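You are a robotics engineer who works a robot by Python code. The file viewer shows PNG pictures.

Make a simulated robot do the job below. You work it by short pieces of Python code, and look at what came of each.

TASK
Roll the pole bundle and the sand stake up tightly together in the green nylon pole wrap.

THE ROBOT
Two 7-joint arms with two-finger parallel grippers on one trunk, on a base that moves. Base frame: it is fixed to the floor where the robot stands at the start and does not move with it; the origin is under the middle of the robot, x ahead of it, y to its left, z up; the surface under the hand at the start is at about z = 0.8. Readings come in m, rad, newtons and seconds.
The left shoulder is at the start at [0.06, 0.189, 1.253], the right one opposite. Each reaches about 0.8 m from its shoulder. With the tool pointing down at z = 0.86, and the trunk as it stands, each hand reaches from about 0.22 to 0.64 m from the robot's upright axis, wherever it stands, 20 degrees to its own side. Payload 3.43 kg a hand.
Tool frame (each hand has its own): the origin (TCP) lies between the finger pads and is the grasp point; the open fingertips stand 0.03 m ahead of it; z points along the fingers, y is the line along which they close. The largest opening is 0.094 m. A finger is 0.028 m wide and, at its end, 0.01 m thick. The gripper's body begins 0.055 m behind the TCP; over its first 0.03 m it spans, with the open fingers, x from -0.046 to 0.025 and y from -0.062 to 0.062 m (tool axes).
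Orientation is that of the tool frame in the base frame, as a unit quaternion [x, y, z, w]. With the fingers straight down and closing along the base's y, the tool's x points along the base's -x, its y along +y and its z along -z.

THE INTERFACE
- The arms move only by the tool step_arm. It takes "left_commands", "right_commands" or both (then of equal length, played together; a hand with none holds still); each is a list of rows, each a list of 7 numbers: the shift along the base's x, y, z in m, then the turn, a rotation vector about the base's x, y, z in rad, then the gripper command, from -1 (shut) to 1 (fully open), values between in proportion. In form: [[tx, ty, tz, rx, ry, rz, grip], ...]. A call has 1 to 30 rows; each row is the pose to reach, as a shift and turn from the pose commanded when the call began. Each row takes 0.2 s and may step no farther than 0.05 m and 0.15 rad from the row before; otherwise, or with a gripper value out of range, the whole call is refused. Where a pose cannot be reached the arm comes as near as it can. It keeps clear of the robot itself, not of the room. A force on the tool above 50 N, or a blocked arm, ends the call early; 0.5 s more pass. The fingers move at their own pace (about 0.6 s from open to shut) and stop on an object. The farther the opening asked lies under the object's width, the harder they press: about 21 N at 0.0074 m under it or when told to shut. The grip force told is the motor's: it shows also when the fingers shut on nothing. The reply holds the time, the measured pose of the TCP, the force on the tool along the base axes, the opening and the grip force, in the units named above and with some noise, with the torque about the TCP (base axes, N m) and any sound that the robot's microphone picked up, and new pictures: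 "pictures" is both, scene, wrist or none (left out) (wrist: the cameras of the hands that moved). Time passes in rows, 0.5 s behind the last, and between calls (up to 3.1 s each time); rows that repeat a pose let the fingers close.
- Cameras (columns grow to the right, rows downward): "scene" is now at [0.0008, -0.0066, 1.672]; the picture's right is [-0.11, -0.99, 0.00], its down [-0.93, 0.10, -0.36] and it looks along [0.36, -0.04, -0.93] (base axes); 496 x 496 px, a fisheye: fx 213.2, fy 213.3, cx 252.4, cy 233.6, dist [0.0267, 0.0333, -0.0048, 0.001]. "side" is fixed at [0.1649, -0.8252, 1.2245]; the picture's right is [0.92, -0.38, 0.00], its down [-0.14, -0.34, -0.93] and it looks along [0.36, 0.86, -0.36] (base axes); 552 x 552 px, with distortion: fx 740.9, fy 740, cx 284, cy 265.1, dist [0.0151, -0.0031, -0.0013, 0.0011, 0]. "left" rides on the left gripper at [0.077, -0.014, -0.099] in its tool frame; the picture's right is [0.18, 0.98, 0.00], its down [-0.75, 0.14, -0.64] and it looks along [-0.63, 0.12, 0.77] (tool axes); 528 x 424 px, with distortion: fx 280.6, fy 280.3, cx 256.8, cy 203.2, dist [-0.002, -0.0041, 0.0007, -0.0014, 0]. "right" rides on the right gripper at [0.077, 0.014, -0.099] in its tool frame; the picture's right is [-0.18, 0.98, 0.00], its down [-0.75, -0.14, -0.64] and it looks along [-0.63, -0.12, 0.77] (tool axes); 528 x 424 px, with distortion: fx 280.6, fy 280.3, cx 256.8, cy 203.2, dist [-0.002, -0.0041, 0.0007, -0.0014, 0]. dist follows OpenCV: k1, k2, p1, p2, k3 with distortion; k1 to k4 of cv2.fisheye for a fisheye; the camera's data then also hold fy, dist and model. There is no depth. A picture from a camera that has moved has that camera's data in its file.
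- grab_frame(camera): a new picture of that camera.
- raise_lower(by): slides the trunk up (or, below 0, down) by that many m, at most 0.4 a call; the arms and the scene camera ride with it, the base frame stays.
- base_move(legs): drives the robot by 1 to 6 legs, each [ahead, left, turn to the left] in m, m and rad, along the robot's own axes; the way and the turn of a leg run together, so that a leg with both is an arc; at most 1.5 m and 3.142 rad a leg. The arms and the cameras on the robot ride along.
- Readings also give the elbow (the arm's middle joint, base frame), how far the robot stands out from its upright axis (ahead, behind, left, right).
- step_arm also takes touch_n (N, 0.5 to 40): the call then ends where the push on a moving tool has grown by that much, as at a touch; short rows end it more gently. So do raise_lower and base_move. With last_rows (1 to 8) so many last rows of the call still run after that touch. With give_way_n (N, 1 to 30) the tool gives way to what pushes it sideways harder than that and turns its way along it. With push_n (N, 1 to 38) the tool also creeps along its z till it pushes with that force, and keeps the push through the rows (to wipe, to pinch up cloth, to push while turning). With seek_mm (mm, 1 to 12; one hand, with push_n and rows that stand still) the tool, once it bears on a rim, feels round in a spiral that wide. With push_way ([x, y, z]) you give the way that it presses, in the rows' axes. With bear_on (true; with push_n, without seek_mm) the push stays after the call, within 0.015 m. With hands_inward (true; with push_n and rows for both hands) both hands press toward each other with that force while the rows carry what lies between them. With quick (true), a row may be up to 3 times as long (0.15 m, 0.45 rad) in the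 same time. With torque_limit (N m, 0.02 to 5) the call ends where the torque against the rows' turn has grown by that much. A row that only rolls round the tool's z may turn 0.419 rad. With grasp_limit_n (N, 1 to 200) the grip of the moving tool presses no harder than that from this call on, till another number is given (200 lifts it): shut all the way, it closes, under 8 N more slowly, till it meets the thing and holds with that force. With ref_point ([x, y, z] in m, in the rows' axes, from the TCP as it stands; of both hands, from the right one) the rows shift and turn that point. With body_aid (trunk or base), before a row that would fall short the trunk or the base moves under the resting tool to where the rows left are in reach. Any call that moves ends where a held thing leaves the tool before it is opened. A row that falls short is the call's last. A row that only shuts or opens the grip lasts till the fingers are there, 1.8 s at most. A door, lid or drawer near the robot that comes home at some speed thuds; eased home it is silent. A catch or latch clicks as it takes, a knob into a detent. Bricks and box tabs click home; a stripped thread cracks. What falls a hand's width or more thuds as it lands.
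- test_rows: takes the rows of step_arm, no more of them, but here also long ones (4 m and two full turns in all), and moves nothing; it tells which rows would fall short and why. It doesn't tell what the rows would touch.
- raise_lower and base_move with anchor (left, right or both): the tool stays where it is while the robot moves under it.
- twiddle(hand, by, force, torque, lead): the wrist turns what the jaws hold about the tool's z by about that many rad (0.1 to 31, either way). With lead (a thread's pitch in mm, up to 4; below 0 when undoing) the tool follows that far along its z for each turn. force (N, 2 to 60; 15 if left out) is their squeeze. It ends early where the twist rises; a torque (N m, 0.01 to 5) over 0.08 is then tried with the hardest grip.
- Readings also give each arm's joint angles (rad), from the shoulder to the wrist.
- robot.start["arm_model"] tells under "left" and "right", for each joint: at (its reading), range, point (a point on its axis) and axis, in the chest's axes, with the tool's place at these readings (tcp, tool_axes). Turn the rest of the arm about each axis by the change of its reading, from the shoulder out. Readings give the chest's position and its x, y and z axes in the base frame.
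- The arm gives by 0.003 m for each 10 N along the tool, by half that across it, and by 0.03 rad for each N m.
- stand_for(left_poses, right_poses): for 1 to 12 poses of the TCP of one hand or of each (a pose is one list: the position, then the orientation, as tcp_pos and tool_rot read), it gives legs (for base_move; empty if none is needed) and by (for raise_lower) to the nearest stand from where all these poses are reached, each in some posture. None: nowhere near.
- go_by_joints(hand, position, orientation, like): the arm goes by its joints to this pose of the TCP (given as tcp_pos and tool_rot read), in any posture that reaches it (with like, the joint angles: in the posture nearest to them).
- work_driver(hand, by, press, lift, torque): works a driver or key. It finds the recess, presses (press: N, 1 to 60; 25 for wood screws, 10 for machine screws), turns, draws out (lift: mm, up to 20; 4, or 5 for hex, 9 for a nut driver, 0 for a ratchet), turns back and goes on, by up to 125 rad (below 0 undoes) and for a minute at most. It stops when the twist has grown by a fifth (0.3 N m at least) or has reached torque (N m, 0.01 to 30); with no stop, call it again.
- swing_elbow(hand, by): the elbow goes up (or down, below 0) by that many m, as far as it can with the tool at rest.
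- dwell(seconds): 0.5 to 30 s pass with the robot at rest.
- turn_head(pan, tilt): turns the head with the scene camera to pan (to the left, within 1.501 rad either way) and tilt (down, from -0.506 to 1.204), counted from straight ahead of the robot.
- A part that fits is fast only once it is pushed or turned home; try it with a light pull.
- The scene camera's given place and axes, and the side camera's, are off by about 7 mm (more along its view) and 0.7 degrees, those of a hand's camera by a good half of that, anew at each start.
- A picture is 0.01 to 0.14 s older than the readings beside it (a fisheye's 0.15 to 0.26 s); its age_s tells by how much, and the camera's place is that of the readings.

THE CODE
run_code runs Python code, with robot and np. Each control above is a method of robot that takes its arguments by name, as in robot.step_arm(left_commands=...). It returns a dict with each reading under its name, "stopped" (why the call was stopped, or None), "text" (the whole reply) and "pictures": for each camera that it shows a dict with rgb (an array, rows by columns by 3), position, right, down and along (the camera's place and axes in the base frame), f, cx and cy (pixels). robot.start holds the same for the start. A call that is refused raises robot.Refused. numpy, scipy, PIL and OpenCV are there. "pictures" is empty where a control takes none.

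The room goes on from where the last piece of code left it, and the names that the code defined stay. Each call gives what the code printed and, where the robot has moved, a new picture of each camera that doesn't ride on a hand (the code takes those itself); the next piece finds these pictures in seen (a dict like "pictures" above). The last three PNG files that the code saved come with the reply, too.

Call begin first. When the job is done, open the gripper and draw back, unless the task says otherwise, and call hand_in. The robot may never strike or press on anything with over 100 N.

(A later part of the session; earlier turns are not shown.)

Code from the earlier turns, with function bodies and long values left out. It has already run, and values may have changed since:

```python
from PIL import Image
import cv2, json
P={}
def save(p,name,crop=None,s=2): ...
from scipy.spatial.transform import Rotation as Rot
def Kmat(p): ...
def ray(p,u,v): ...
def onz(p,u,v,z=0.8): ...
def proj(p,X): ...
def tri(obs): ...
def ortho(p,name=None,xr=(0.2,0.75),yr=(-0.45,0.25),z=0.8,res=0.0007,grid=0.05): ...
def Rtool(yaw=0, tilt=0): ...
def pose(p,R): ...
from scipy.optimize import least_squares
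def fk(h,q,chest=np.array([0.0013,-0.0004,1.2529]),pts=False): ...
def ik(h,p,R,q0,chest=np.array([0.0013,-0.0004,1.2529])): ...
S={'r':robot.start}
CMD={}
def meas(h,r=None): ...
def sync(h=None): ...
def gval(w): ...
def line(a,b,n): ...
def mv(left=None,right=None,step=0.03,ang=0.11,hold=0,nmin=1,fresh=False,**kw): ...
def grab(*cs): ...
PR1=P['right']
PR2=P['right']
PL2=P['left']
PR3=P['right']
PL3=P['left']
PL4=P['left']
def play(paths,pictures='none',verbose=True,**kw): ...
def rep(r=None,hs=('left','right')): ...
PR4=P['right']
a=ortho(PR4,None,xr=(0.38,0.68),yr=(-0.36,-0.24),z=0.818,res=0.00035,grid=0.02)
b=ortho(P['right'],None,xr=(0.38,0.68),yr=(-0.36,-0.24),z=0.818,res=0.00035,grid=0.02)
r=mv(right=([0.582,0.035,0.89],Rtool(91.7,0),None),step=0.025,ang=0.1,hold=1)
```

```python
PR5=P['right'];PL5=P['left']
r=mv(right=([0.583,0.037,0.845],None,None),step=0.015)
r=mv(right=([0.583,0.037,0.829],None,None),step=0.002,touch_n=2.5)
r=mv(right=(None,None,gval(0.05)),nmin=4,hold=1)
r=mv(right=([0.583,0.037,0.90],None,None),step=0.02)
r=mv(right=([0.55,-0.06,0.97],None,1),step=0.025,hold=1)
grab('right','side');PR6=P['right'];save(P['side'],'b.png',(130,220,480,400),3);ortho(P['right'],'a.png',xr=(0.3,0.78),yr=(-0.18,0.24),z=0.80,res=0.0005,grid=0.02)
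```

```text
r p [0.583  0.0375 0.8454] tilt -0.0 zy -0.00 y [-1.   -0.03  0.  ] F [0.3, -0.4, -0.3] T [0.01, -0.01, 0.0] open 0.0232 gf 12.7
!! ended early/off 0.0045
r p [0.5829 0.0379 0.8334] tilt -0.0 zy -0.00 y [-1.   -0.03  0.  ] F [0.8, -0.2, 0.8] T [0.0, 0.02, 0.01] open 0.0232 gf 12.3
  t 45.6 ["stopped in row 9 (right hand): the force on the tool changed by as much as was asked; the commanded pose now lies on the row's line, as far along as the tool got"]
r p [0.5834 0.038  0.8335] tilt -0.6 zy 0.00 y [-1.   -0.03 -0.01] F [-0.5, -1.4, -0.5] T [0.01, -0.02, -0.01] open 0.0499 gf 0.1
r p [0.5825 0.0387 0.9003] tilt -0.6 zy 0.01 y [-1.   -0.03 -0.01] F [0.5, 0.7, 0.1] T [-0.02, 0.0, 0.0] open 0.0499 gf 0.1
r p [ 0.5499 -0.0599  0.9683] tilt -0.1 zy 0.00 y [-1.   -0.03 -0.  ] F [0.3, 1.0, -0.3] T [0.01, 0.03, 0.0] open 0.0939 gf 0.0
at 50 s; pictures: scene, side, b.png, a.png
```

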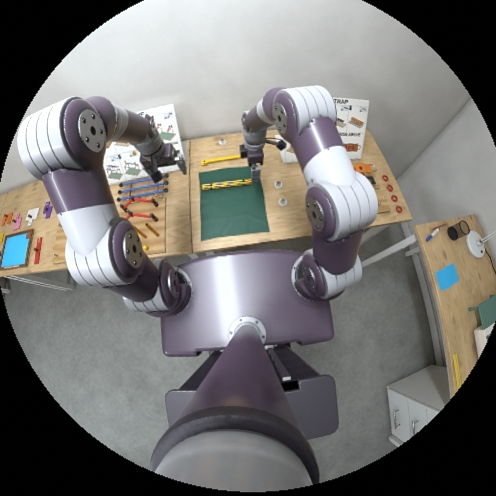

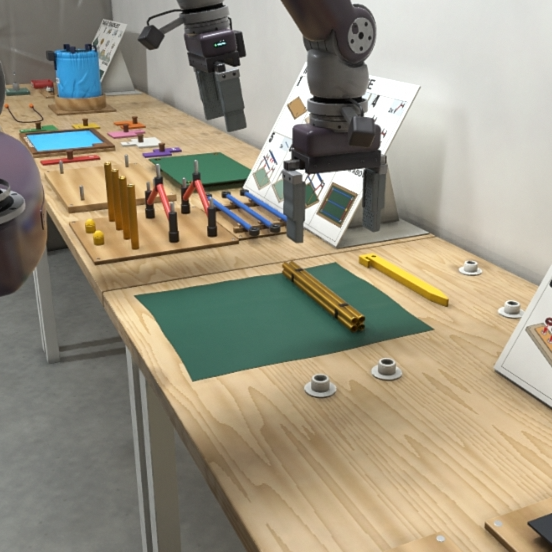

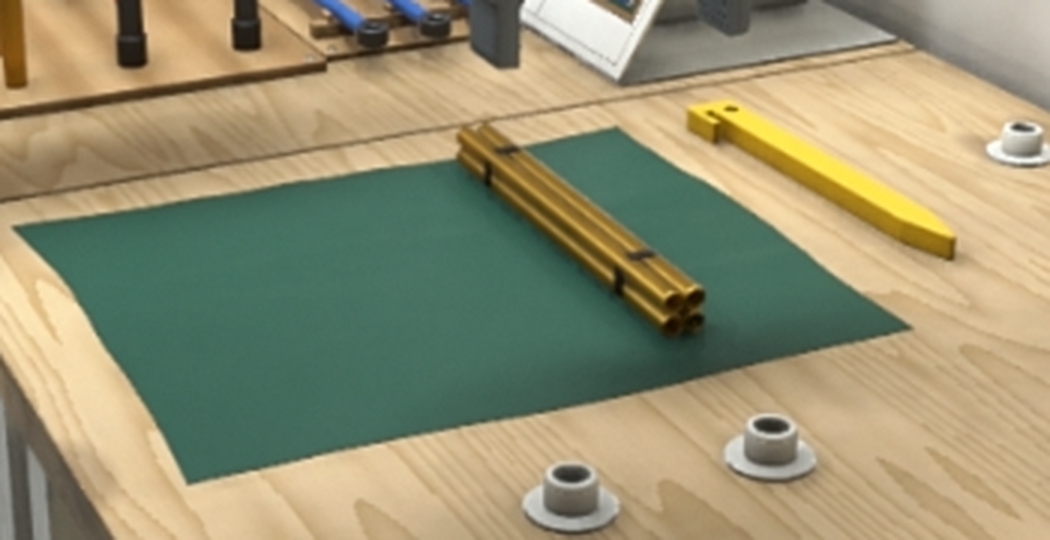

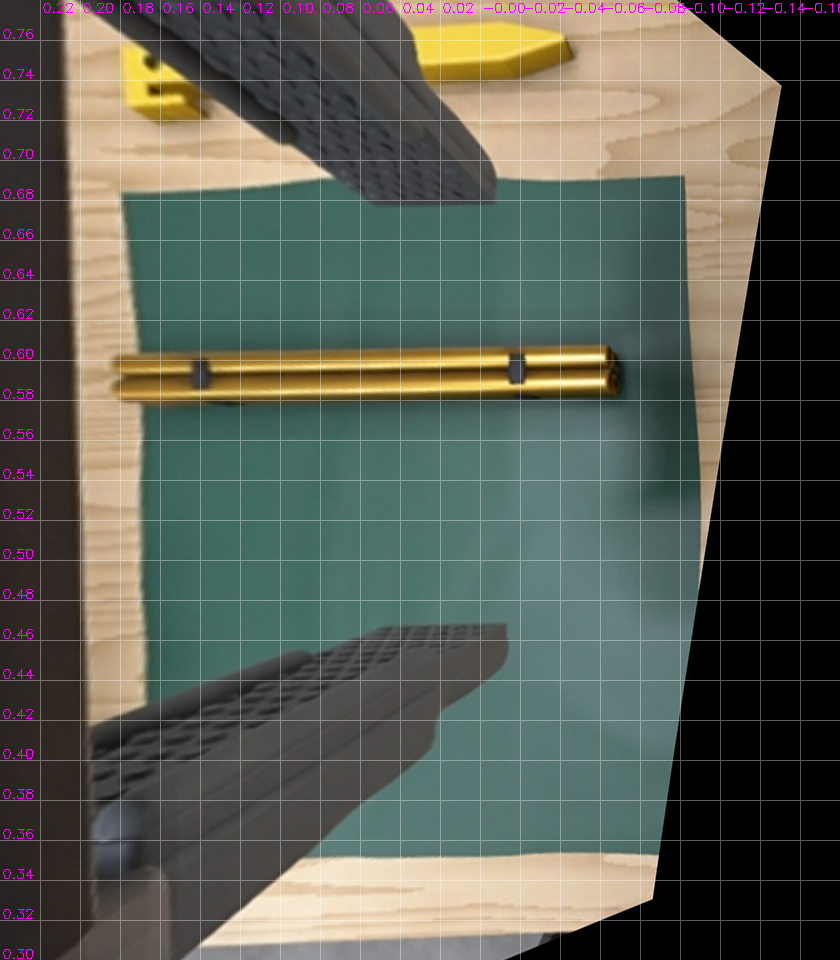

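```python
VR=[PR1,PR2,PR3,PR4,PR5,PR6]; VL=[PL2,PL3,PL4]
def look(h,p,R):
    mv(**{h:(p,R,1)},hold=2,verbose=False); grab(h); (VL if h=='left' else VR).append(P[h])
look('right',[0.55,-0.16,0.95],Rtool(90,0))
look('right',[0.48,-0.15,0.98],Rtool(45,0))
look('right',[0.45,-0.14,0.97],Rtool(0,0))
look('right',[0.60,-0.12,0.97],Rtool(0,-5))
look('right',[0.50,-0.22,1.0],Rtool(-40,0))
mv(right=([0.45,-0.30,1.02],Rtool(45,0),1),verbose=False)
look('left',[0.56,0.10,0.99],Rtool(-90,0))
look('left',[0.58,0.02,0.97],Rtool(-90,0))
look('left',[0.50,-0.05,0.97],Rtool(-50,0))
look('left',[0.46,-0.04,0.97],Rtool(0,0))
look('left',[0.66,0.04,0.97],Rtool(-30,-10))
look('left',[0.62,0.12,0.97],Rtool(-90,-5))
grab('side');PS0=P['side']
ims=[ortho(p,None,xr=(0.28,0.82),yr=(-0.45,0.26),res=0.0016,grid=0) for p in VR+VL]
while len(ims)%5: ims.append(ims[0]*0)
Image.fromarray(np.vstack([np.hstack(ims[i:i+5]) for i in range(0,len(ims),5)])).resize((1776,1081)).save('a.png')
```

```text
at 76 s; pictures: scene, side, a.png
```

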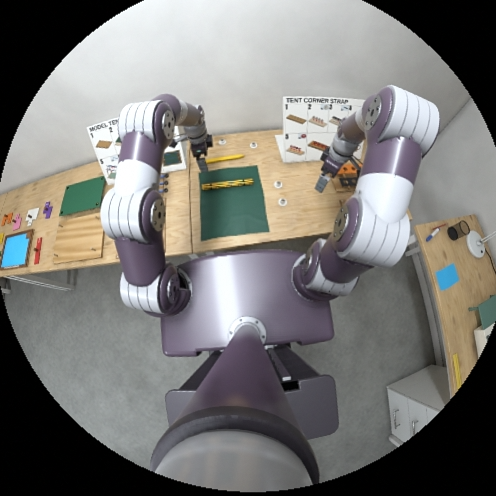

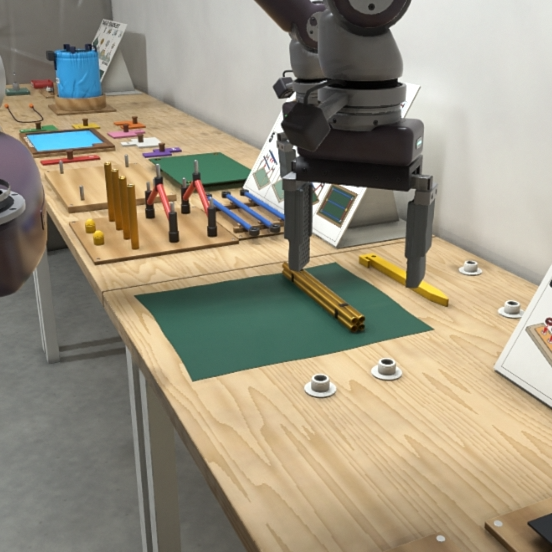

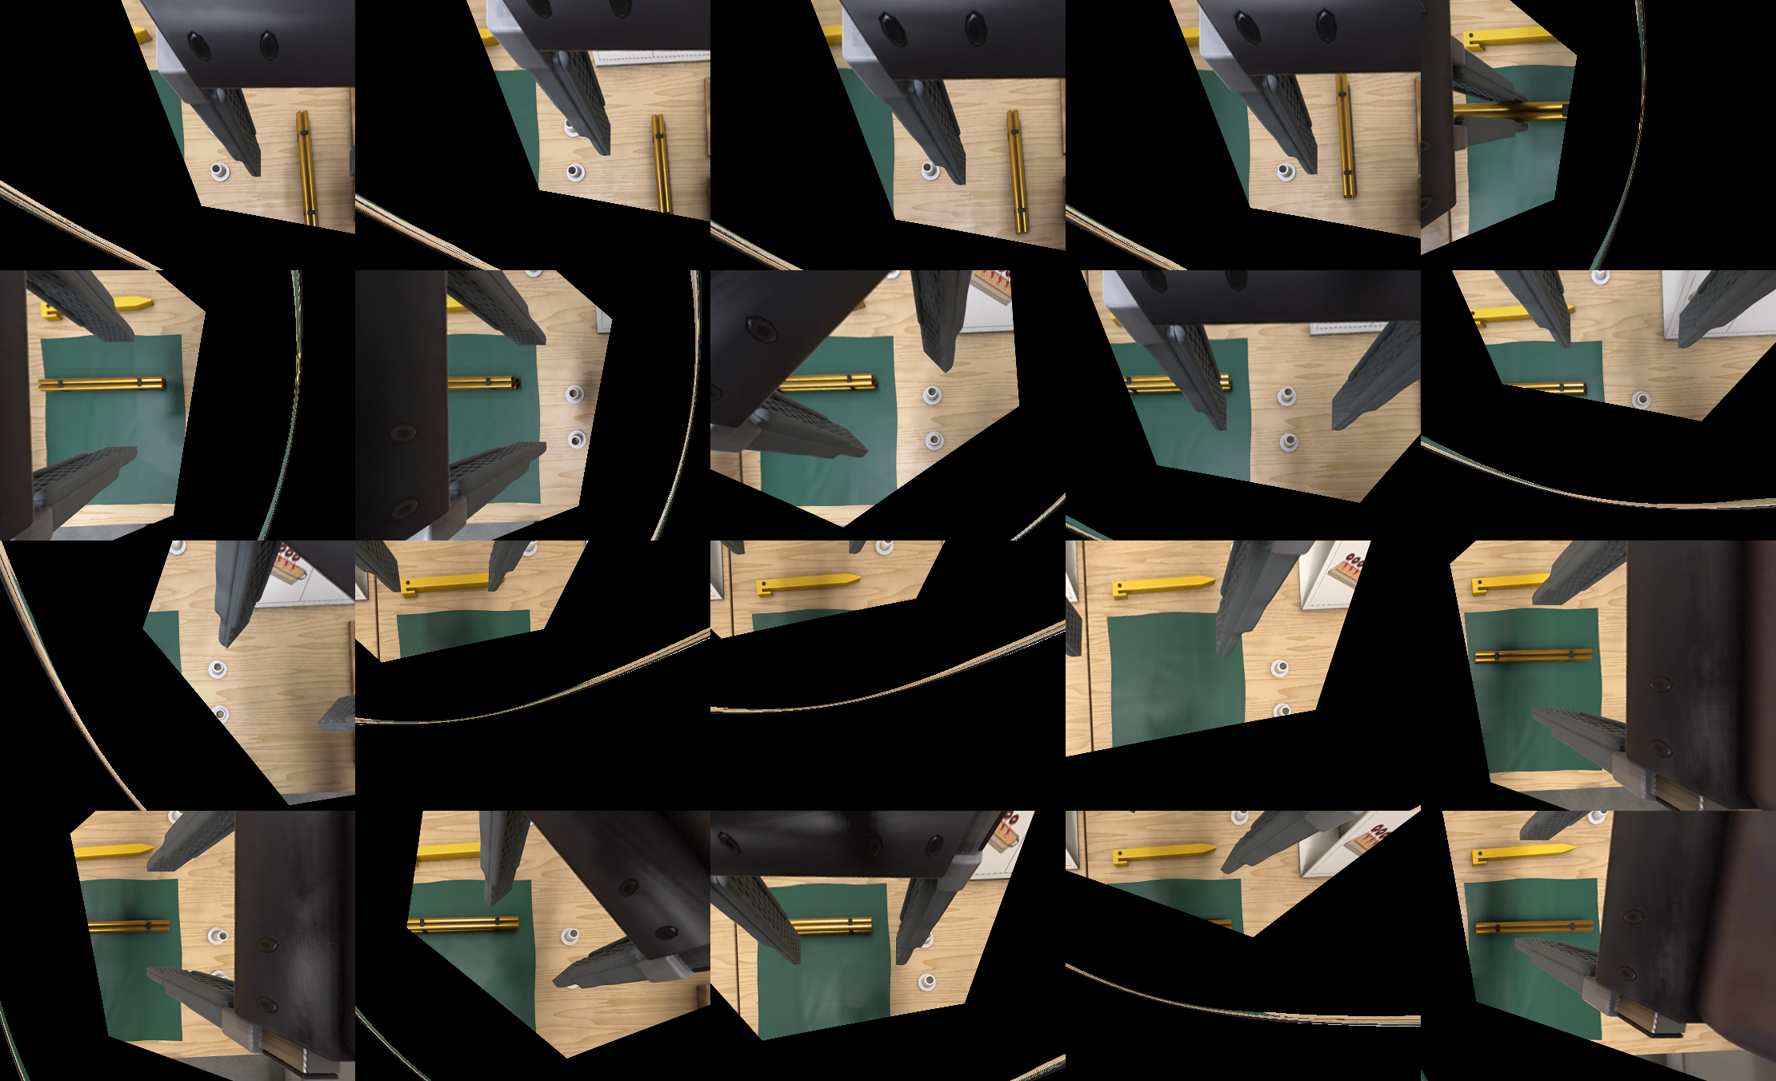

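```python
XR=(0.31,0.84);YR=(-0.42,0.23);RES=0.0007
views=[('right',p) for p in VR]+[('left',p) for p in VL]+[('side',PS0),('side',robot.start['pictures']['side'])]
O=[]
for c,p in views:
    im=ortho(p,None,xr=XR,yr=YR,res=RES,grid=0).astype(np.float32)
    R_,G_,B_=im[...,0],im[...,1],im[...,2]
    wood=(R_>120)&(R_>B_*1.12)&(B_>R_*0.5)&(R_>G_); green=(G_>R_*1.15)&(G_>45)
    m=cv2.morphologyEx((wood|green).astype(np.uint8),cv2.MORPH_CLOSE,np.ones((7,7),np.uint8))
    m=cv2.erode(m,np.ones((45,45),np.uint8))
    g=np.log(cv2.GaussianBlur(R_,(0,0),1.2).clip(5,None)); g=g-cv2.GaussianBlur(g,(0,0),8)
    O.append((g,m))
M=[];H=20;Sr=26
for i in range(len(O)):
    pts=cv2.goodFeaturesToTrack(O[i][0],40,0.0005,22,mask=O[i][1],blockSize=21)
    if pts is None: continue
    for j in range(len(O)):
        if j==i: continue
        for u,v in pts[:,0].astype(int):
            if min(u,v)<H+Sr or v+H+Sr>=O[i][0].shape[0] or u+H+Sr>=O[i][0].shape[1] or not O[j][1][v,u]: continue
            c=cv2.matchTemplate(O[j][0][v-H-Sr:v+H+Sr+1,u-H-Sr:u+H+Sr+1],O[i][0][v-H:v+H+1,u-H:u+H+1],cv2.TM_CCOEFF_NORMED)
            b,a=np.unravel_index(c.argmax(),c.shape)
            if c[b,a]<0.85 or min(a,b)<1 or max(a,b)>2*Sr-1: continue
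            c2=c.copy();c2[max(0,b-5):b+6,max(0,a-5):a+6]=-1
            if c2.max()>c[b,a]-0.04: continue
            da=0.5*(c[b,a-1]-c[b,a+1])/(c[b,a-1]-2*c[b,a]+c[b,a+1]); db=0.5*(c[b-1,a]-c[b+1,a])/(c[b-1,a]-2*c[b,a]+c[b+1,a])
            X1=np.array([XR[1]-v*RES,YR[1]-u*RES,0.8]);X2=np.array([XR[1]-(v+b+db-Sr)*RES,YR[1]-(u+a+da-Sr)*RES,0.8])
            M.append((i,j,X1,X2))
print(len(M))
def Rc(p): return np.stack([p['right'],p['down'],p['along']],1)
ci={'left':0,'right':1,'side':2}
def pack(k):
    I=[m[k] for m in M]; Rs=np.array([Rc(views[i][1]) for i in I]); os_=np.array([views[i][1]['position'] for i in I])
    d=np.einsum('nij,ni->nj',Rs,np.array([m[2+k] for m in M])-os_)
    return Rs,os_,d,np.array([ci[views[i][0]] for i in I])
PK=[pack(0),pack(1)]
def hit(x,k):
    Rs,os_,d,c=PK[k]; x=x.reshape(3,6)
    dd=np.einsum('nij,nj->ni',Rs,Rot.from_rotvec(x[c,3:]).apply(d)); o=os_+np.einsum('nij,nj->ni',Rs,x[c,:3])
    return (o+dd*((0.8-o[:,2])/dd[:,2])[:,None])[:,:2]
pri=np.array([[.004]*3+[.008]*3]*2+[[.007]*3+[.012]*3]).ravel()
f=lambda x: np.r_[((hit(x,0)-hit(x,1))/0.001).ravel(),x/pri]
s=least_squares(f,np.zeros(18),loss='soft_l1',x_scale=pri)
CAL=s.x.reshape(3,6);print(CAL)
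for x in(np.zeros(18),s.x):
    e=np.linalg.norm(hit(x,0)-hit(x,1),axis=1);print(np.percentile(e,[50,75,90]))
import collections;print(collections.Counter((views[m[0]][0],views[m[1]][0]) for m in M))
def cal(c,p):
    if c not in ci or p.get('cal'): return p
    x=CAL[ci[c]];R=Rc(p);R2=R@Rot.from_rotvec(x[3:]).as_matrix()
    return dict(p,position=np.array(p['position'])+R@x[:3],right=R2[:,0],down=R2[:,1],along=R2[:,2],cal=True)
def grab(*cs):
    for c in cs: P[c]=cal(c,robot.grab_frame(camera=c)['pictures'][c])
kw=dict(xr=(0.32,0.78),yr=(-0.12,0.2),res=0.0006,grid=0.02)
Image.fromarray(np.hstack([ortho(cal('right',PR6),z=0.801,**kw),ortho(cal('left',VL[3]),z=0.801,**kw),ortho(cal('side',PS0),z=0.801,**kw)])).save('a.png')
kw=dict(xr=(0.54,0.63),yr=(-0.12,0.2),res=0.0003,grid=0.02)
Image.fromarray(np.vstack([ortho(cal('right',PR6),z=0.821,**kw),ortho(cal('left',VL[3]),z=0.821,**kw),ortho(cal('left',VL[-1]),z=0.811,xr=(0.69,0.77),yr=(-0.12,0.2),res=0.0003,grid=0.02)])).save('b.png')
```

```text
1269
[[-0.0028  0.0008 -0.006  -0.0051 -0.0037 -0.0048]
 [ 0.0039  0.0021  0.0088  0.0057  0.0082 -0.0009]
 [ 0.001  -0.0029 -0.0083  0.003   0.0021 -0.0026]]
[0.0066 0.0125 0.0164]
[0.0012 0.0016 0.0021]
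Counter({('right', 'right'): 482, ('right', 'side'): 209, ('left', 'left'): 167, ('right', 'left'): 157, ('left', 'right'): 126, ('left', 'side'): 71, ('side', 'side'): 31, ('side', 'left'): 16, ('side', 'right'): 10})
at 76 s; pictures: a.png, b.png
```

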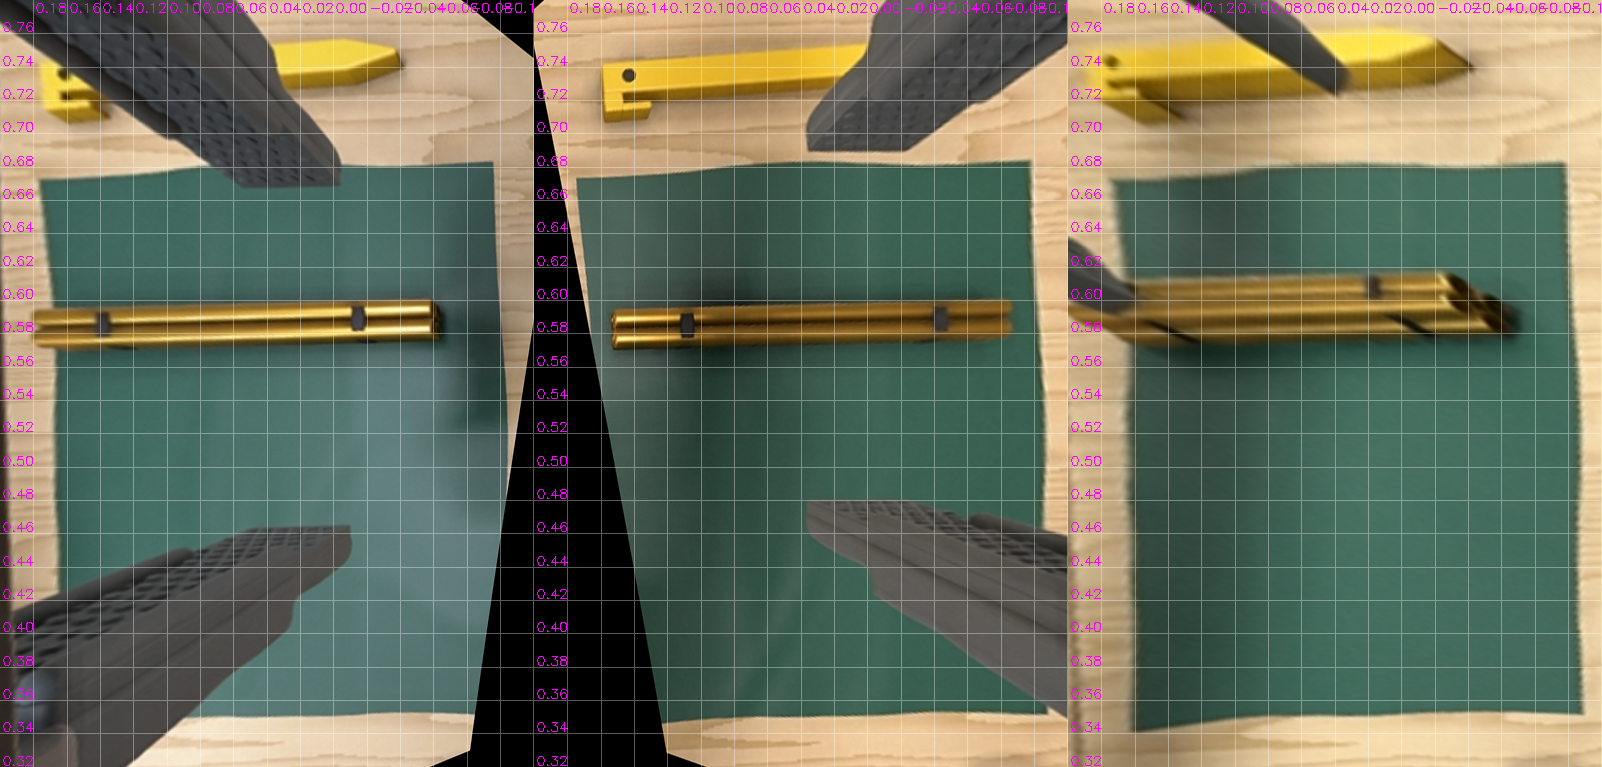

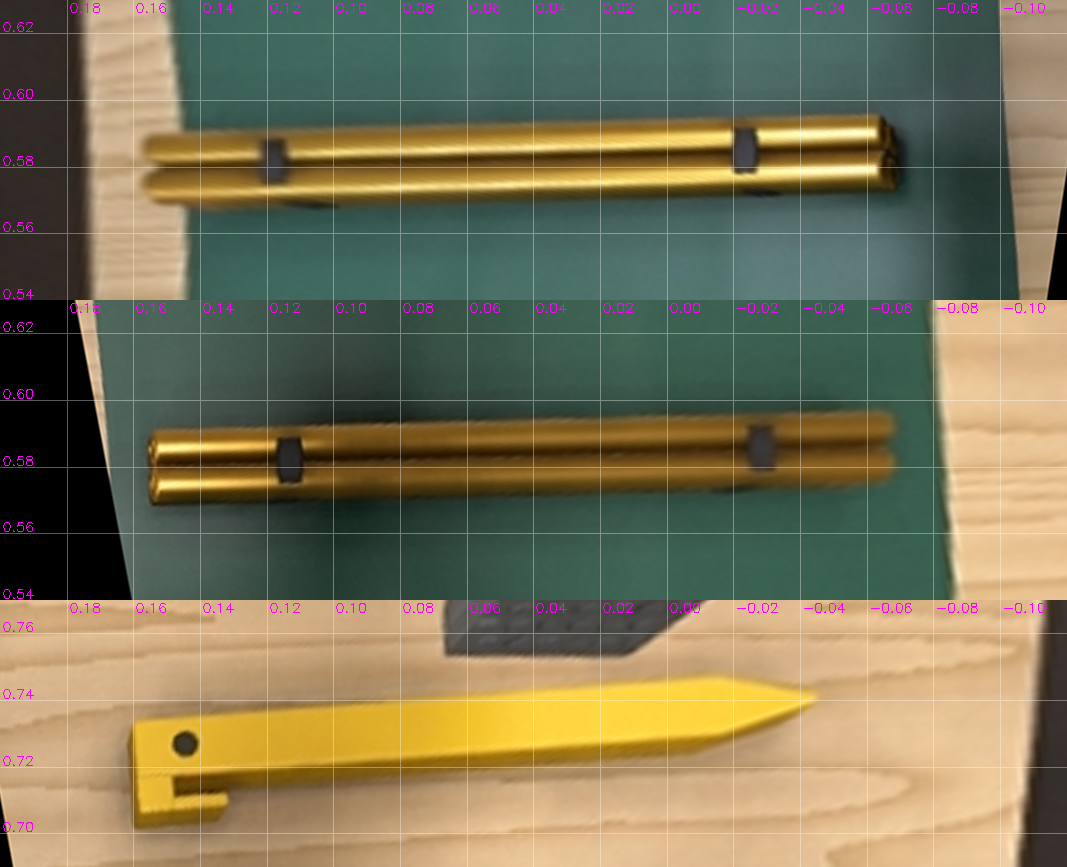

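```python
YAW=1.6
RL=lambda t=0,y=None: Rot.from_rotvec([0,0,np.radians(YAW if y is None else y)])*Rtool(-90,t)
RR=lambda t=0,y=None: Rot.from_rotvec([0,0,np.radians(YAW if y is None else y)])*Rtool(90,t)
mv(left=([0.583,0.0445,0.88],RL(),gval(0.05)),hold=1)
mv(left=([0.583,0.0445,0.8345],None,None),step=0.012,touch_n=5)
mv(left=(None,None,-1),nmin=3,hold=3,grasp_limit_n=15)
mv(left=([0.583,0.0445,0.842],None,None),step=0.004)
mv(left=([0.5835,0.0315,0.842],None,None),step=0.006)
mv(left=([0.5835,0.0315,0.8345],None,None),step=0.002,hold=1)
mv(left=(None,None,gval(0.05)),nmin=4,hold=1)
mv(left=([0.5835,0.0315,0.90],None,None),step=0.02)
def test(h,*ps):
    p0,R0=CMD[h]
    r=robot.test_rows(**{h+'_commands':[[*map(float,np.array(p)-p0),*map(float,(R*R0.inv()).as_rotvec()),1] for p,R in ps]})
    print(r['text'])
for t in(0,-6,-12): test('left',([0.7325,0.065,0.87],RL(t,4.2)),([0.7325,0.065,0.831],RL(t,4.2)))
```

```text
l p [0.5835 0.0464 0.8798] tilt -0.1 zy 0.00 y [1.   0.03 0.  ] F [0.1, -0.3, 0.0] T [0.02, 0.02, -0.02] open 0.0502 gf 0.1
l p [0.5844 0.0458 0.8342] tilt -0.1 zy 0.00 y [1.   0.03 0.  ] F [0.0, -0.6, -0.3] T [0.01, 0.01, -0.01] open 0.0502 gf 0.1
l p [0.5842 0.0456 0.8338] tilt -0.2 zy 0.00 y [1.   0.03 0.  ] F [0.2, 0.0, -0.2] T [-0.03, -0.01, 0.0] open 0.023 gf 12.4
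l p [0.5832 0.0438 0.8392] tilt -0.2 zy 0.00 y [1.   0.03 0.  ] F [0.2, 0.2, -0.8] T [0.0, 0.04, -0.02] open 0.023 gf 12.7
l p [0.5833 0.0322 0.8403] tilt -0.2 zy 0.00 y [1.   0.03 0.  ] F [-0.2, 0.6, -0.2] T [-0.02, -0.01, 0.02] open 0.023 gf 12.4
l p [0.5837 0.0323 0.8324] tilt -0.2 zy 0.00 y [1.   0.03 0.  ] F [0.3, 0.0, -1.0] T [0.0, 0.0, -0.01] open 0.023 gf 12.7
l p [0.5837 0.0319 0.8327] tilt -0.2 zy 0.01 y [1.   0.03 0.  ] F [0.2, 0.0, 0.6] T [-0.02, 0.02, -0.01] open 0.05 gf 0.1
l p [0.584  0.0327 0.8993] tilt -0.2 zy 0.01 y [1.   0.03 0.  ] F [-0.1, -1.2, -0.5] T [-0.02, -0.03, 0.02] open 0.05 gf 0.1
left hand would fall short: row 1, 2 (row 1: joint 6 at its end (1 is at the shoulder); short by 0.073 m and 0.035 rad; no clear posture reaches the last pose from here; it does with the base 0.1 m ahead and 0.0 to the left; it does with the tool turned by [0.035, -0.524, 0.0] rad about the base axes; with body_aid the robot looks for a place from which the rows are in reach)
left hand would fall short: row 1, 2 (row 1: joint 6 at its end (1 is at the shoulder); short by 0.041 m and 0.035 rad; no clear posture reaches the last pose from here; it does with the base 0.1 m ahead and 0.0 to the left; it does with the tool turned by [0.035, -0.524, 0.0] rad about the base axes; with body_aid the robot looks for a place from which the rows are in reach)
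every row is in reach
at 88 s; pictures: scene, side
```

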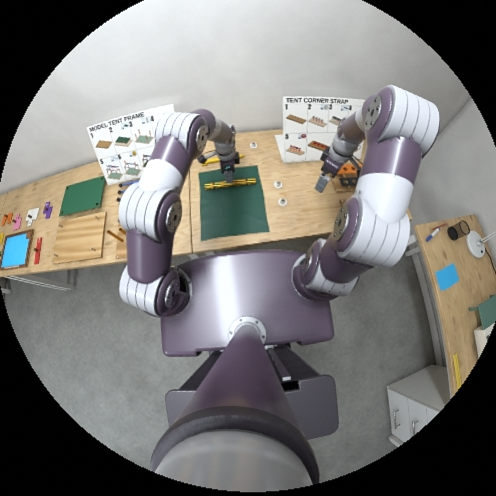

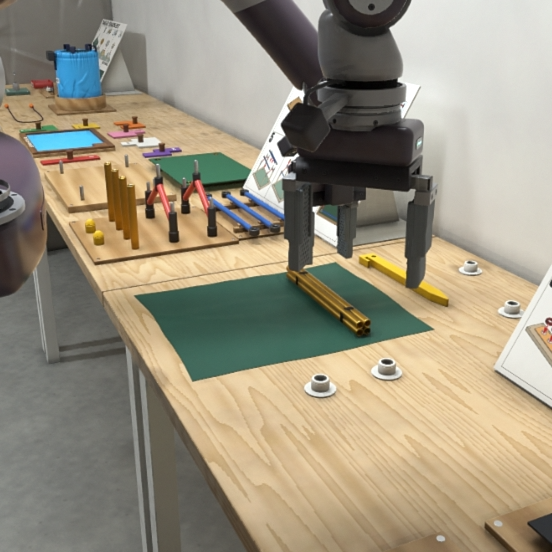

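```python
def tcp_from_tip(tip,R): return np.array(tip)-R.apply([0,0,0.03])
Rs=RL(-12,4.2)
mv(left=(tcp_from_tip([0.7327,0.062,0.85],Rs),Rs,gval(0.032)),step=0.02,hold=1)
mv(left=(tcp_from_tip([0.7327,0.062,0.82],Rs),Rs,None),step=0.01,hold=2)
grab('left','side');save(P['left'],'a.png');save(P['side'],'b.png',(300,200,480,350),5)
```

```text
l p [0.7272 0.0623 0.8784] tilt -11.8 zy 0.02 y [0.98 0.06 0.21] F [-0.1, -0.1, -0.3] T [0.0, -0.02, 0.01] open 0.032 gf 0.0
l p [0.7272 0.0618 0.8482] tilt -11.8 zy 0.02 y [0.98 0.06 0.21] F [-0.3, -0.3, 0.1] T [-0.03, 0.02, 0.0] open 0.032 gf 0.2
at 91 s; pictures: scene, side, a.png, b.png
```

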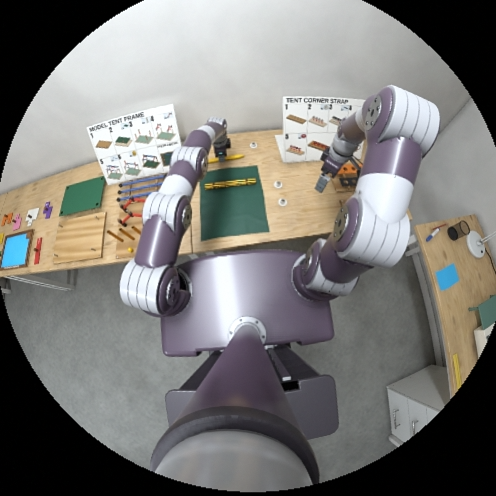

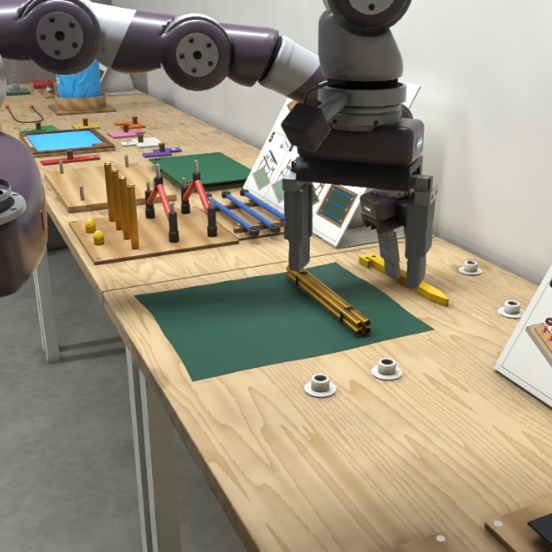

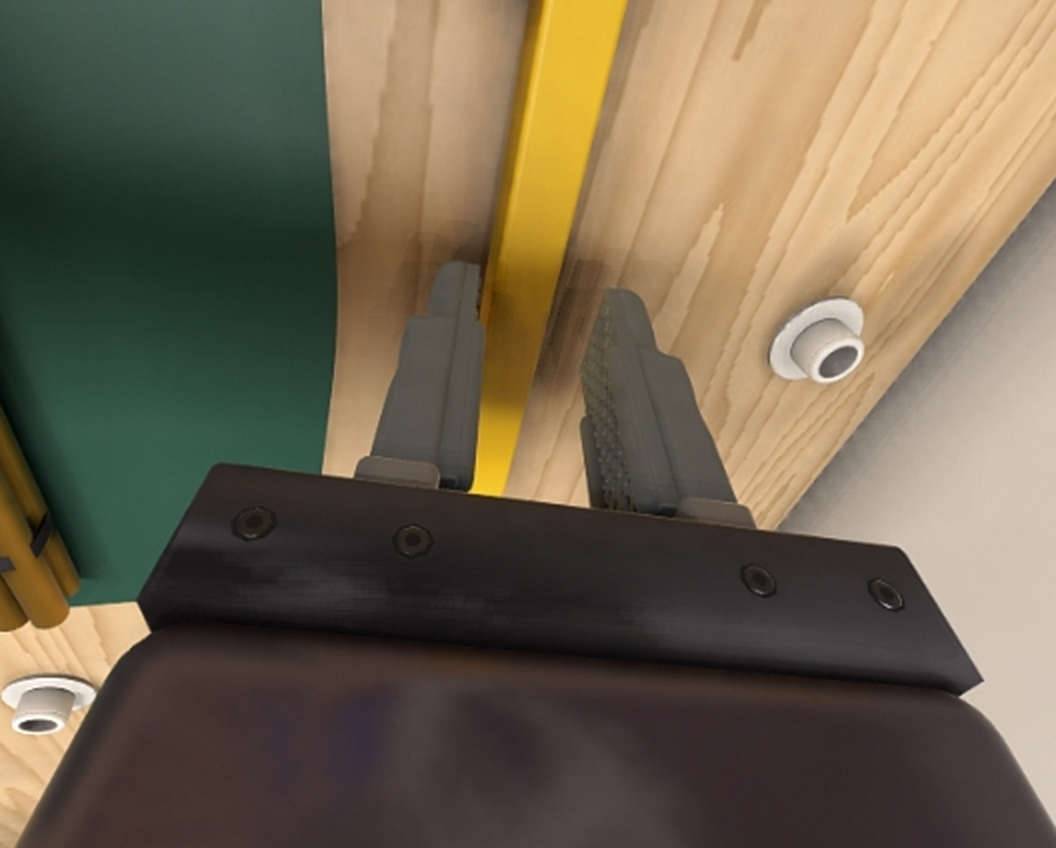

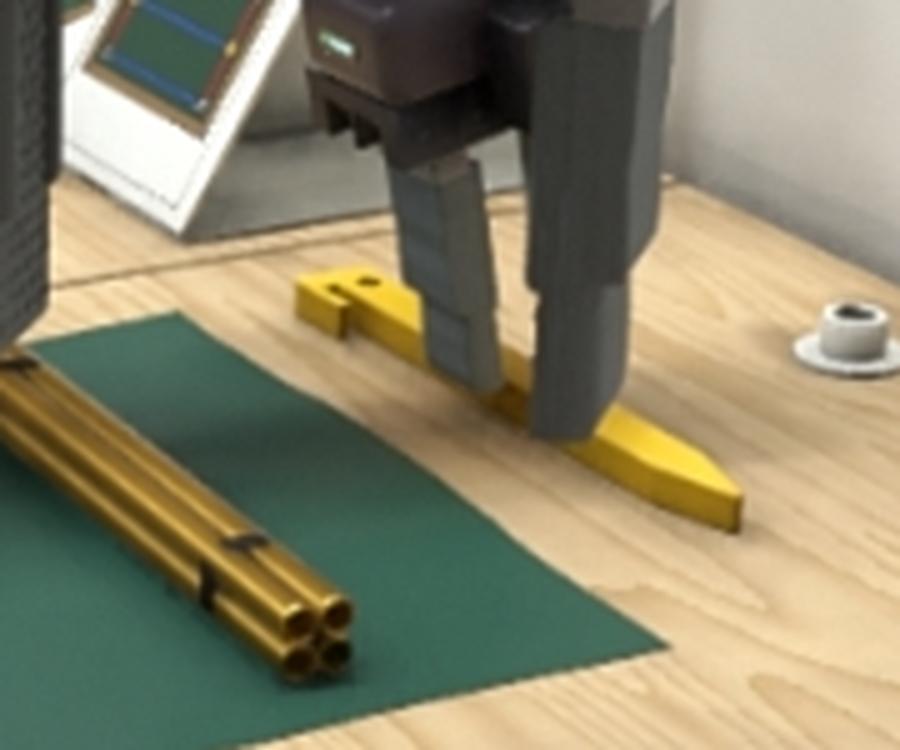

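```python
mv(left=(tcp_from_tip([0.7315,0.062,0.8075],Rs),Rs,gval(0.028)),step=0.003,touch_n=3)
mv(left=(None,None,gval(0.021)),nmin=2,hold=1)
mv(left=(CMD['left'][0]+[0,0,-0.006],None,None),step=0.001,touch_n=2)
mv(left=(None,None,-1),nmin=3,hold=3,grasp_limit_n=15)
mv(left=(CMD['left'][0]+[-0.005,0,0.05],None,None),step=0.012,hold=2)
mv(right=([0.42,-0.22,1.12],Rtool(45,0),1),verbose=False)
grab('left','side');save(P['left'],'a.png');save(P['side'],'b.png',(300,180,480,350),5)
```

```text
l p [0.7273 0.0627 0.8364] tilt -11.8 zy 0.02 y [0.98 0.07 0.21] F [0.6, 0.3, -0.4] T [0.04, -0.04, 0.0] open 0.029 gf 0.1
l p [0.727  0.0628 0.8351] tilt -12.2 zy 0.02 y [0.97 0.06 0.21] F [-0.1, 0.4, -0.6] T [0.02, -0.04, -0.01] open 0.021 gf 0.0
!! ended early/off 0.0027
l p [0.7259 0.0628 0.8331] tilt -12.2 zy 0.02 y [0.98 0.06 0.21] F [0.3, -1.3, 0.3] T [-0.01, -0.02, -0.01] open 0.0208 gf 0.1
  t 94.7 ["stopped in row 4 (left hand): the force on the tool changed by as much as was asked; the commanded pose now lies on the row's line, as far along as the tool got"]
l p [0.7258 0.0628 0.8331] tilt -12.1 zy 0.02 y [0.98 0.06 0.21] F [0.4, 0.5, 1.2] T [-0.05, -0.01, 0.02] open 0.0189 gf 12.5
l p [0.7202 0.0622 0.8839] tilt -12.1 zy 0.02 y [0.98 0.06 0.21] F [0.2, 1.1, 0.4] T [0.01, -0.03, -0.02] open 0.0189 gf 12.3
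at 100 s; pictures: scene, side, a.png, b.png
```

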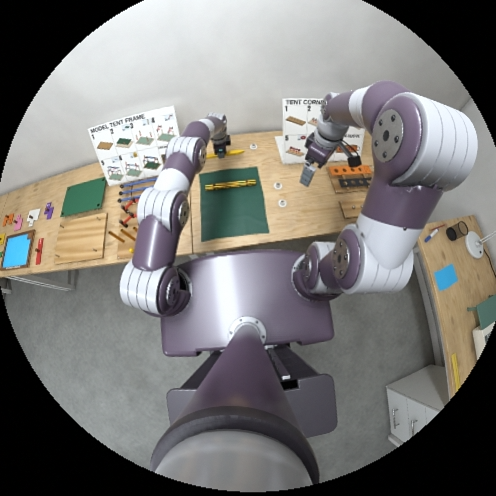

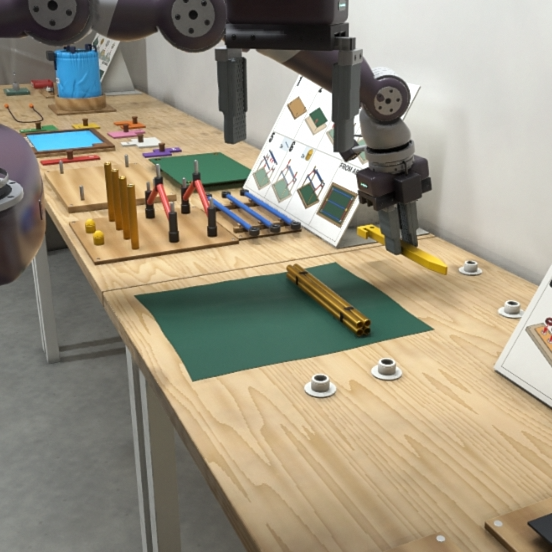

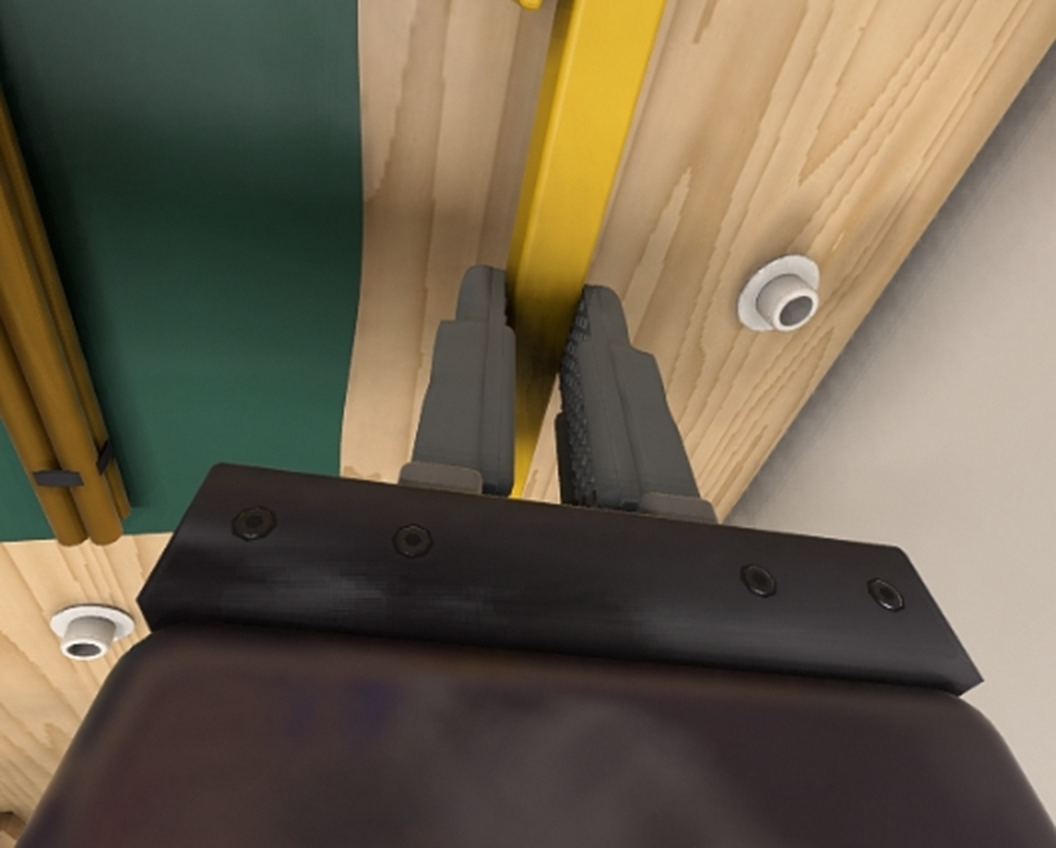

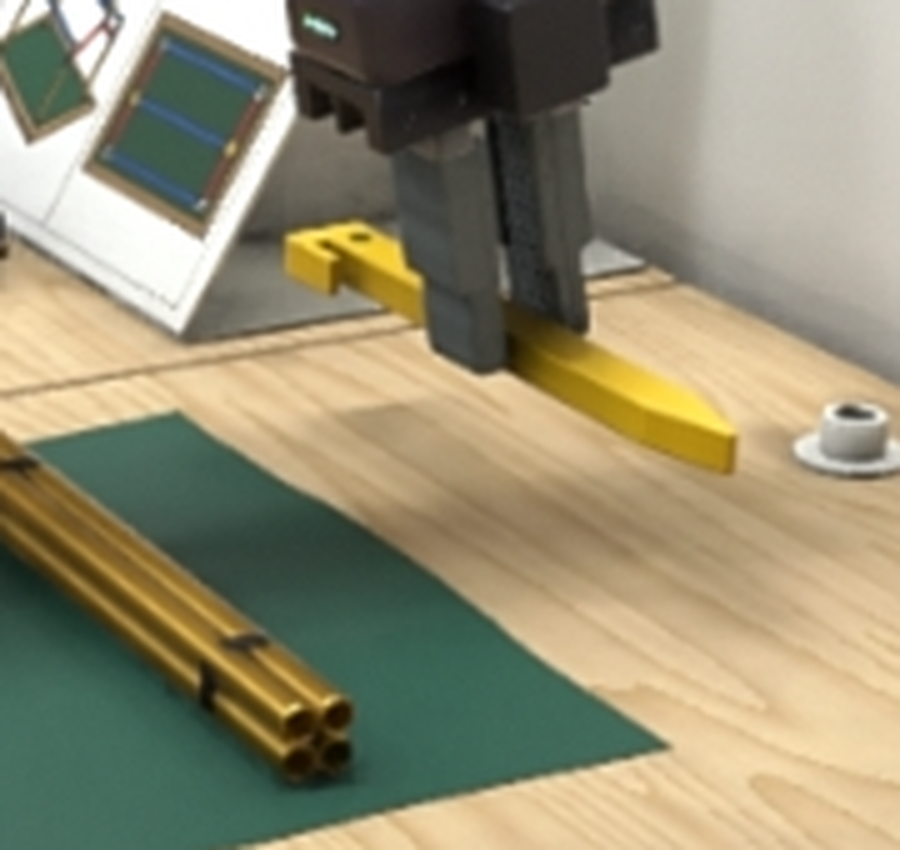

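```python
Rs=RL(-12,1.3)
mv(left=(tcp_from_tip([0.584,0.040,0.865],Rs),Rs,None),step=0.02,hold=1)
mv(left=(tcp_from_tip([0.584,0.040,0.836],Rs),Rs,None),step=0.008,hold=2)
grab('left','side');save(P['left'],'a.png');save(P['side'],'b.png',(260,210,420,360),6)
```

```text
l p [0.5773 0.0401 0.8943] tilt -11.8 zy 0.00 y [0.98 0.02 0.21] F [-0.1, -0.6, 0.1] T [-0.01, 0.0, 0.02] open 0.0189 gf 12.4
l p [0.5759 0.0389 0.8656] tilt -11.9 zy 0.00 y [0.98 0.02 0.21] F [0.4, 0.2, -0.4] T [-0.02, 0.01, -0.01] open 0.0189 gf 11.8
at 103 s; pictures: scene, side, a.png, b.png
```

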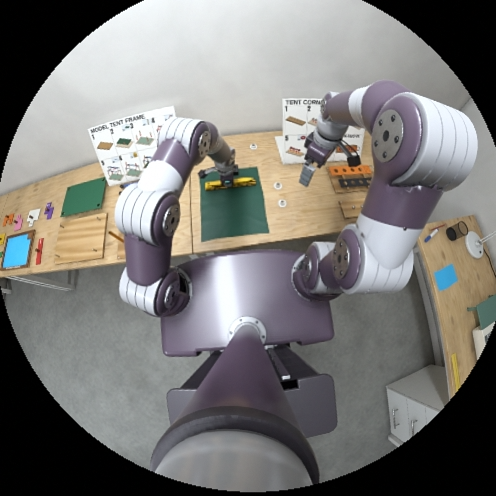

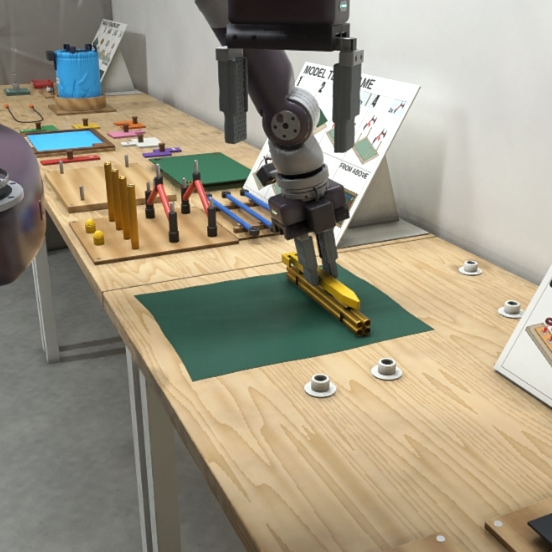

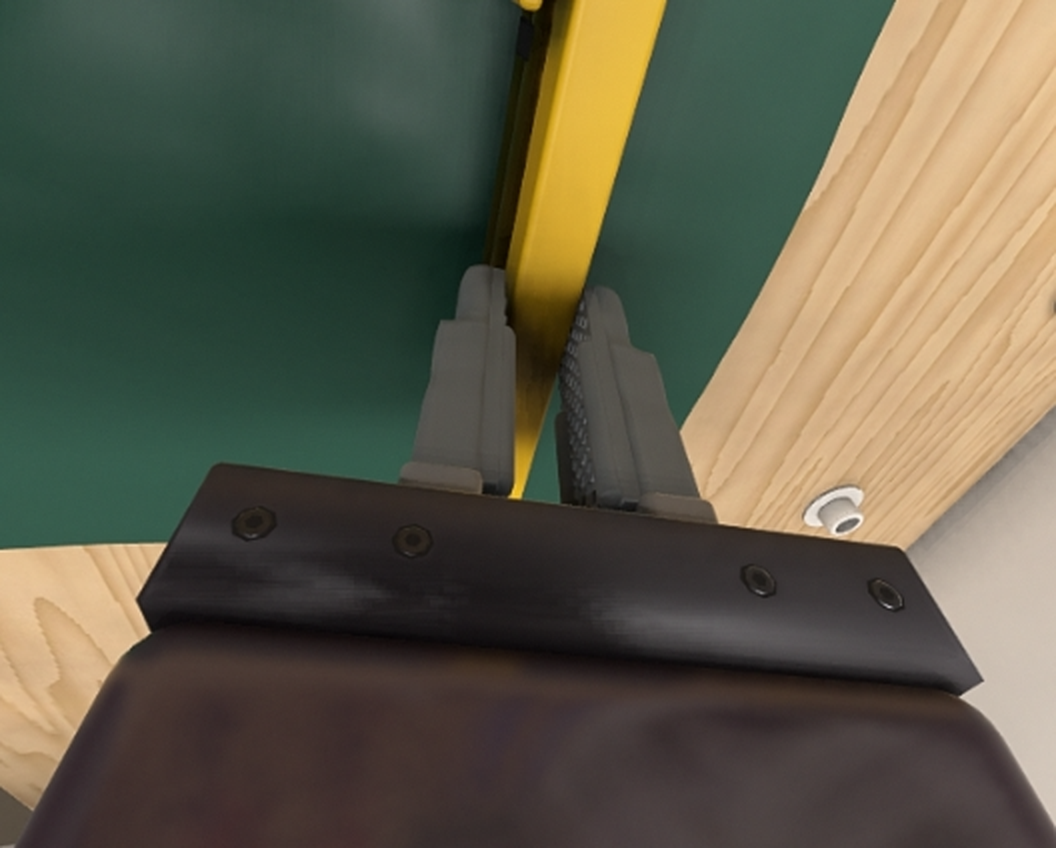

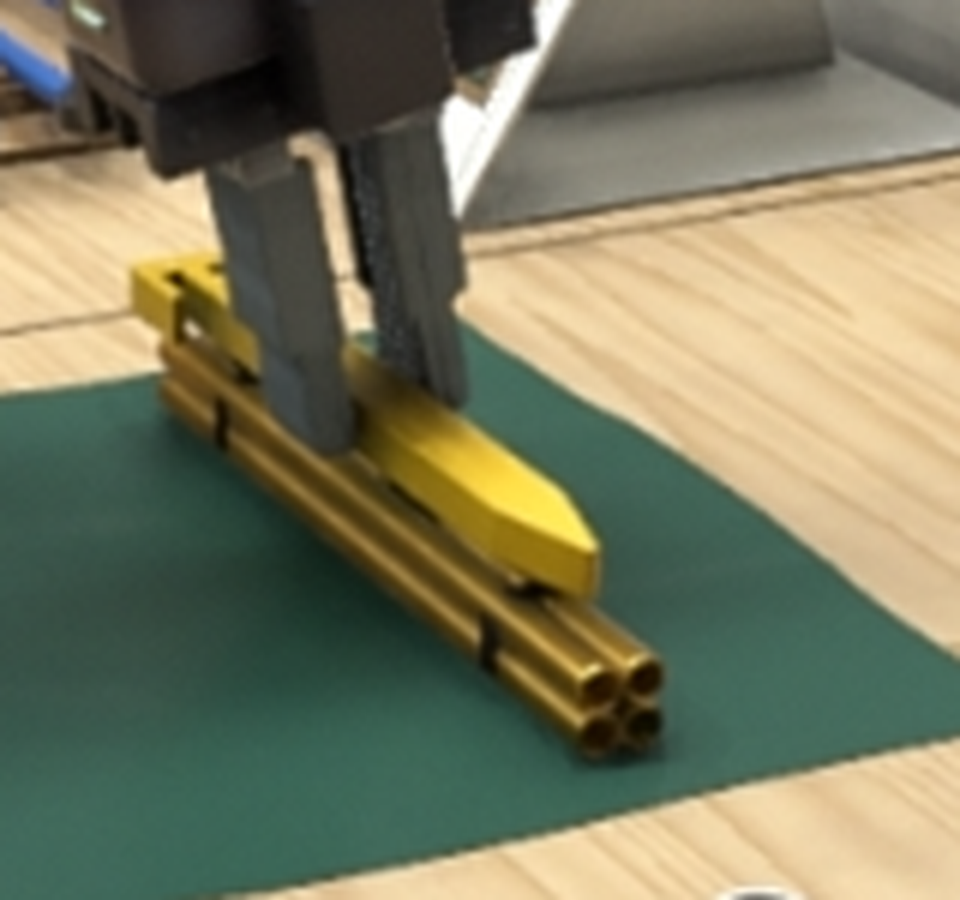

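```python
mv(left=(tcp_from_tip([0.5852,0.040,0.824],Rs),Rs,None),step=0.0015,touch_n=2)
mv(left=(CMD['left'][0]+[0,0,0.001],None,gval(0.034)),nmin=5,hold=1)
mv(left=(CMD['left'][0]+[-0.004,0,0.04],None,None),step=0.01)
mv(left=([0.585,0.11,0.96],RL(0),1),step=0.025,hold=2)
grab('left','side');save(P['side'],'b.png',(260,210,420,360),6)
kw=dict(xr=(0.54,0.70),yr=(-0.12,0.2),res=0.0003,grid=0.02)
Image.fromarray(np.vstack([ortho(P['left'],z=0.834,**kw),ortho(P['left'],z=0.801,**kw)])).save('a.png')
```

```text
!! ended early/off 0.0047
l p [0.5779 0.0397 0.8579] tilt -11.8 zy 0.00 y [0.98 0.03 0.21] F [-0.3, -0.3, 0.4] T [0.07, 0.01, 0.01] open 0.0188 gf 12.0
  t 105.4 ["stopped in row 8 (left hand): the force on the tool changed by as much as was asked; the commanded pose now lies on the row's line, as far along as the tool got"]
l p [0.5783 0.0391 0.8584] tilt -11.8 zy 0.01 y [0.98 0.02 0.2 ] F [0.6, -0.6, 0.1] T [-0.02, 0.0, -0.04] open 0.0341 gf 0.0
l p [0.5726 0.0392 0.8994] tilt -11.8 zy 0.01 y [0.98 0.02 0.2 ] F [-0.7, 0.0, 0.2] T [0.01, 0.0, 0.0] open 0.0341 gf 0.1
l p [0.586  0.1089 0.96  ] tilt 0.2 zy 0.00 y [ 1.    0.03 -0.  ] F [0.1, -0.7, -0.8] T [-0.03, 0.01, 0.03] open 0.0935 gf 0.1
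at 111 s; pictures: scene, side, b.png, a.png
```

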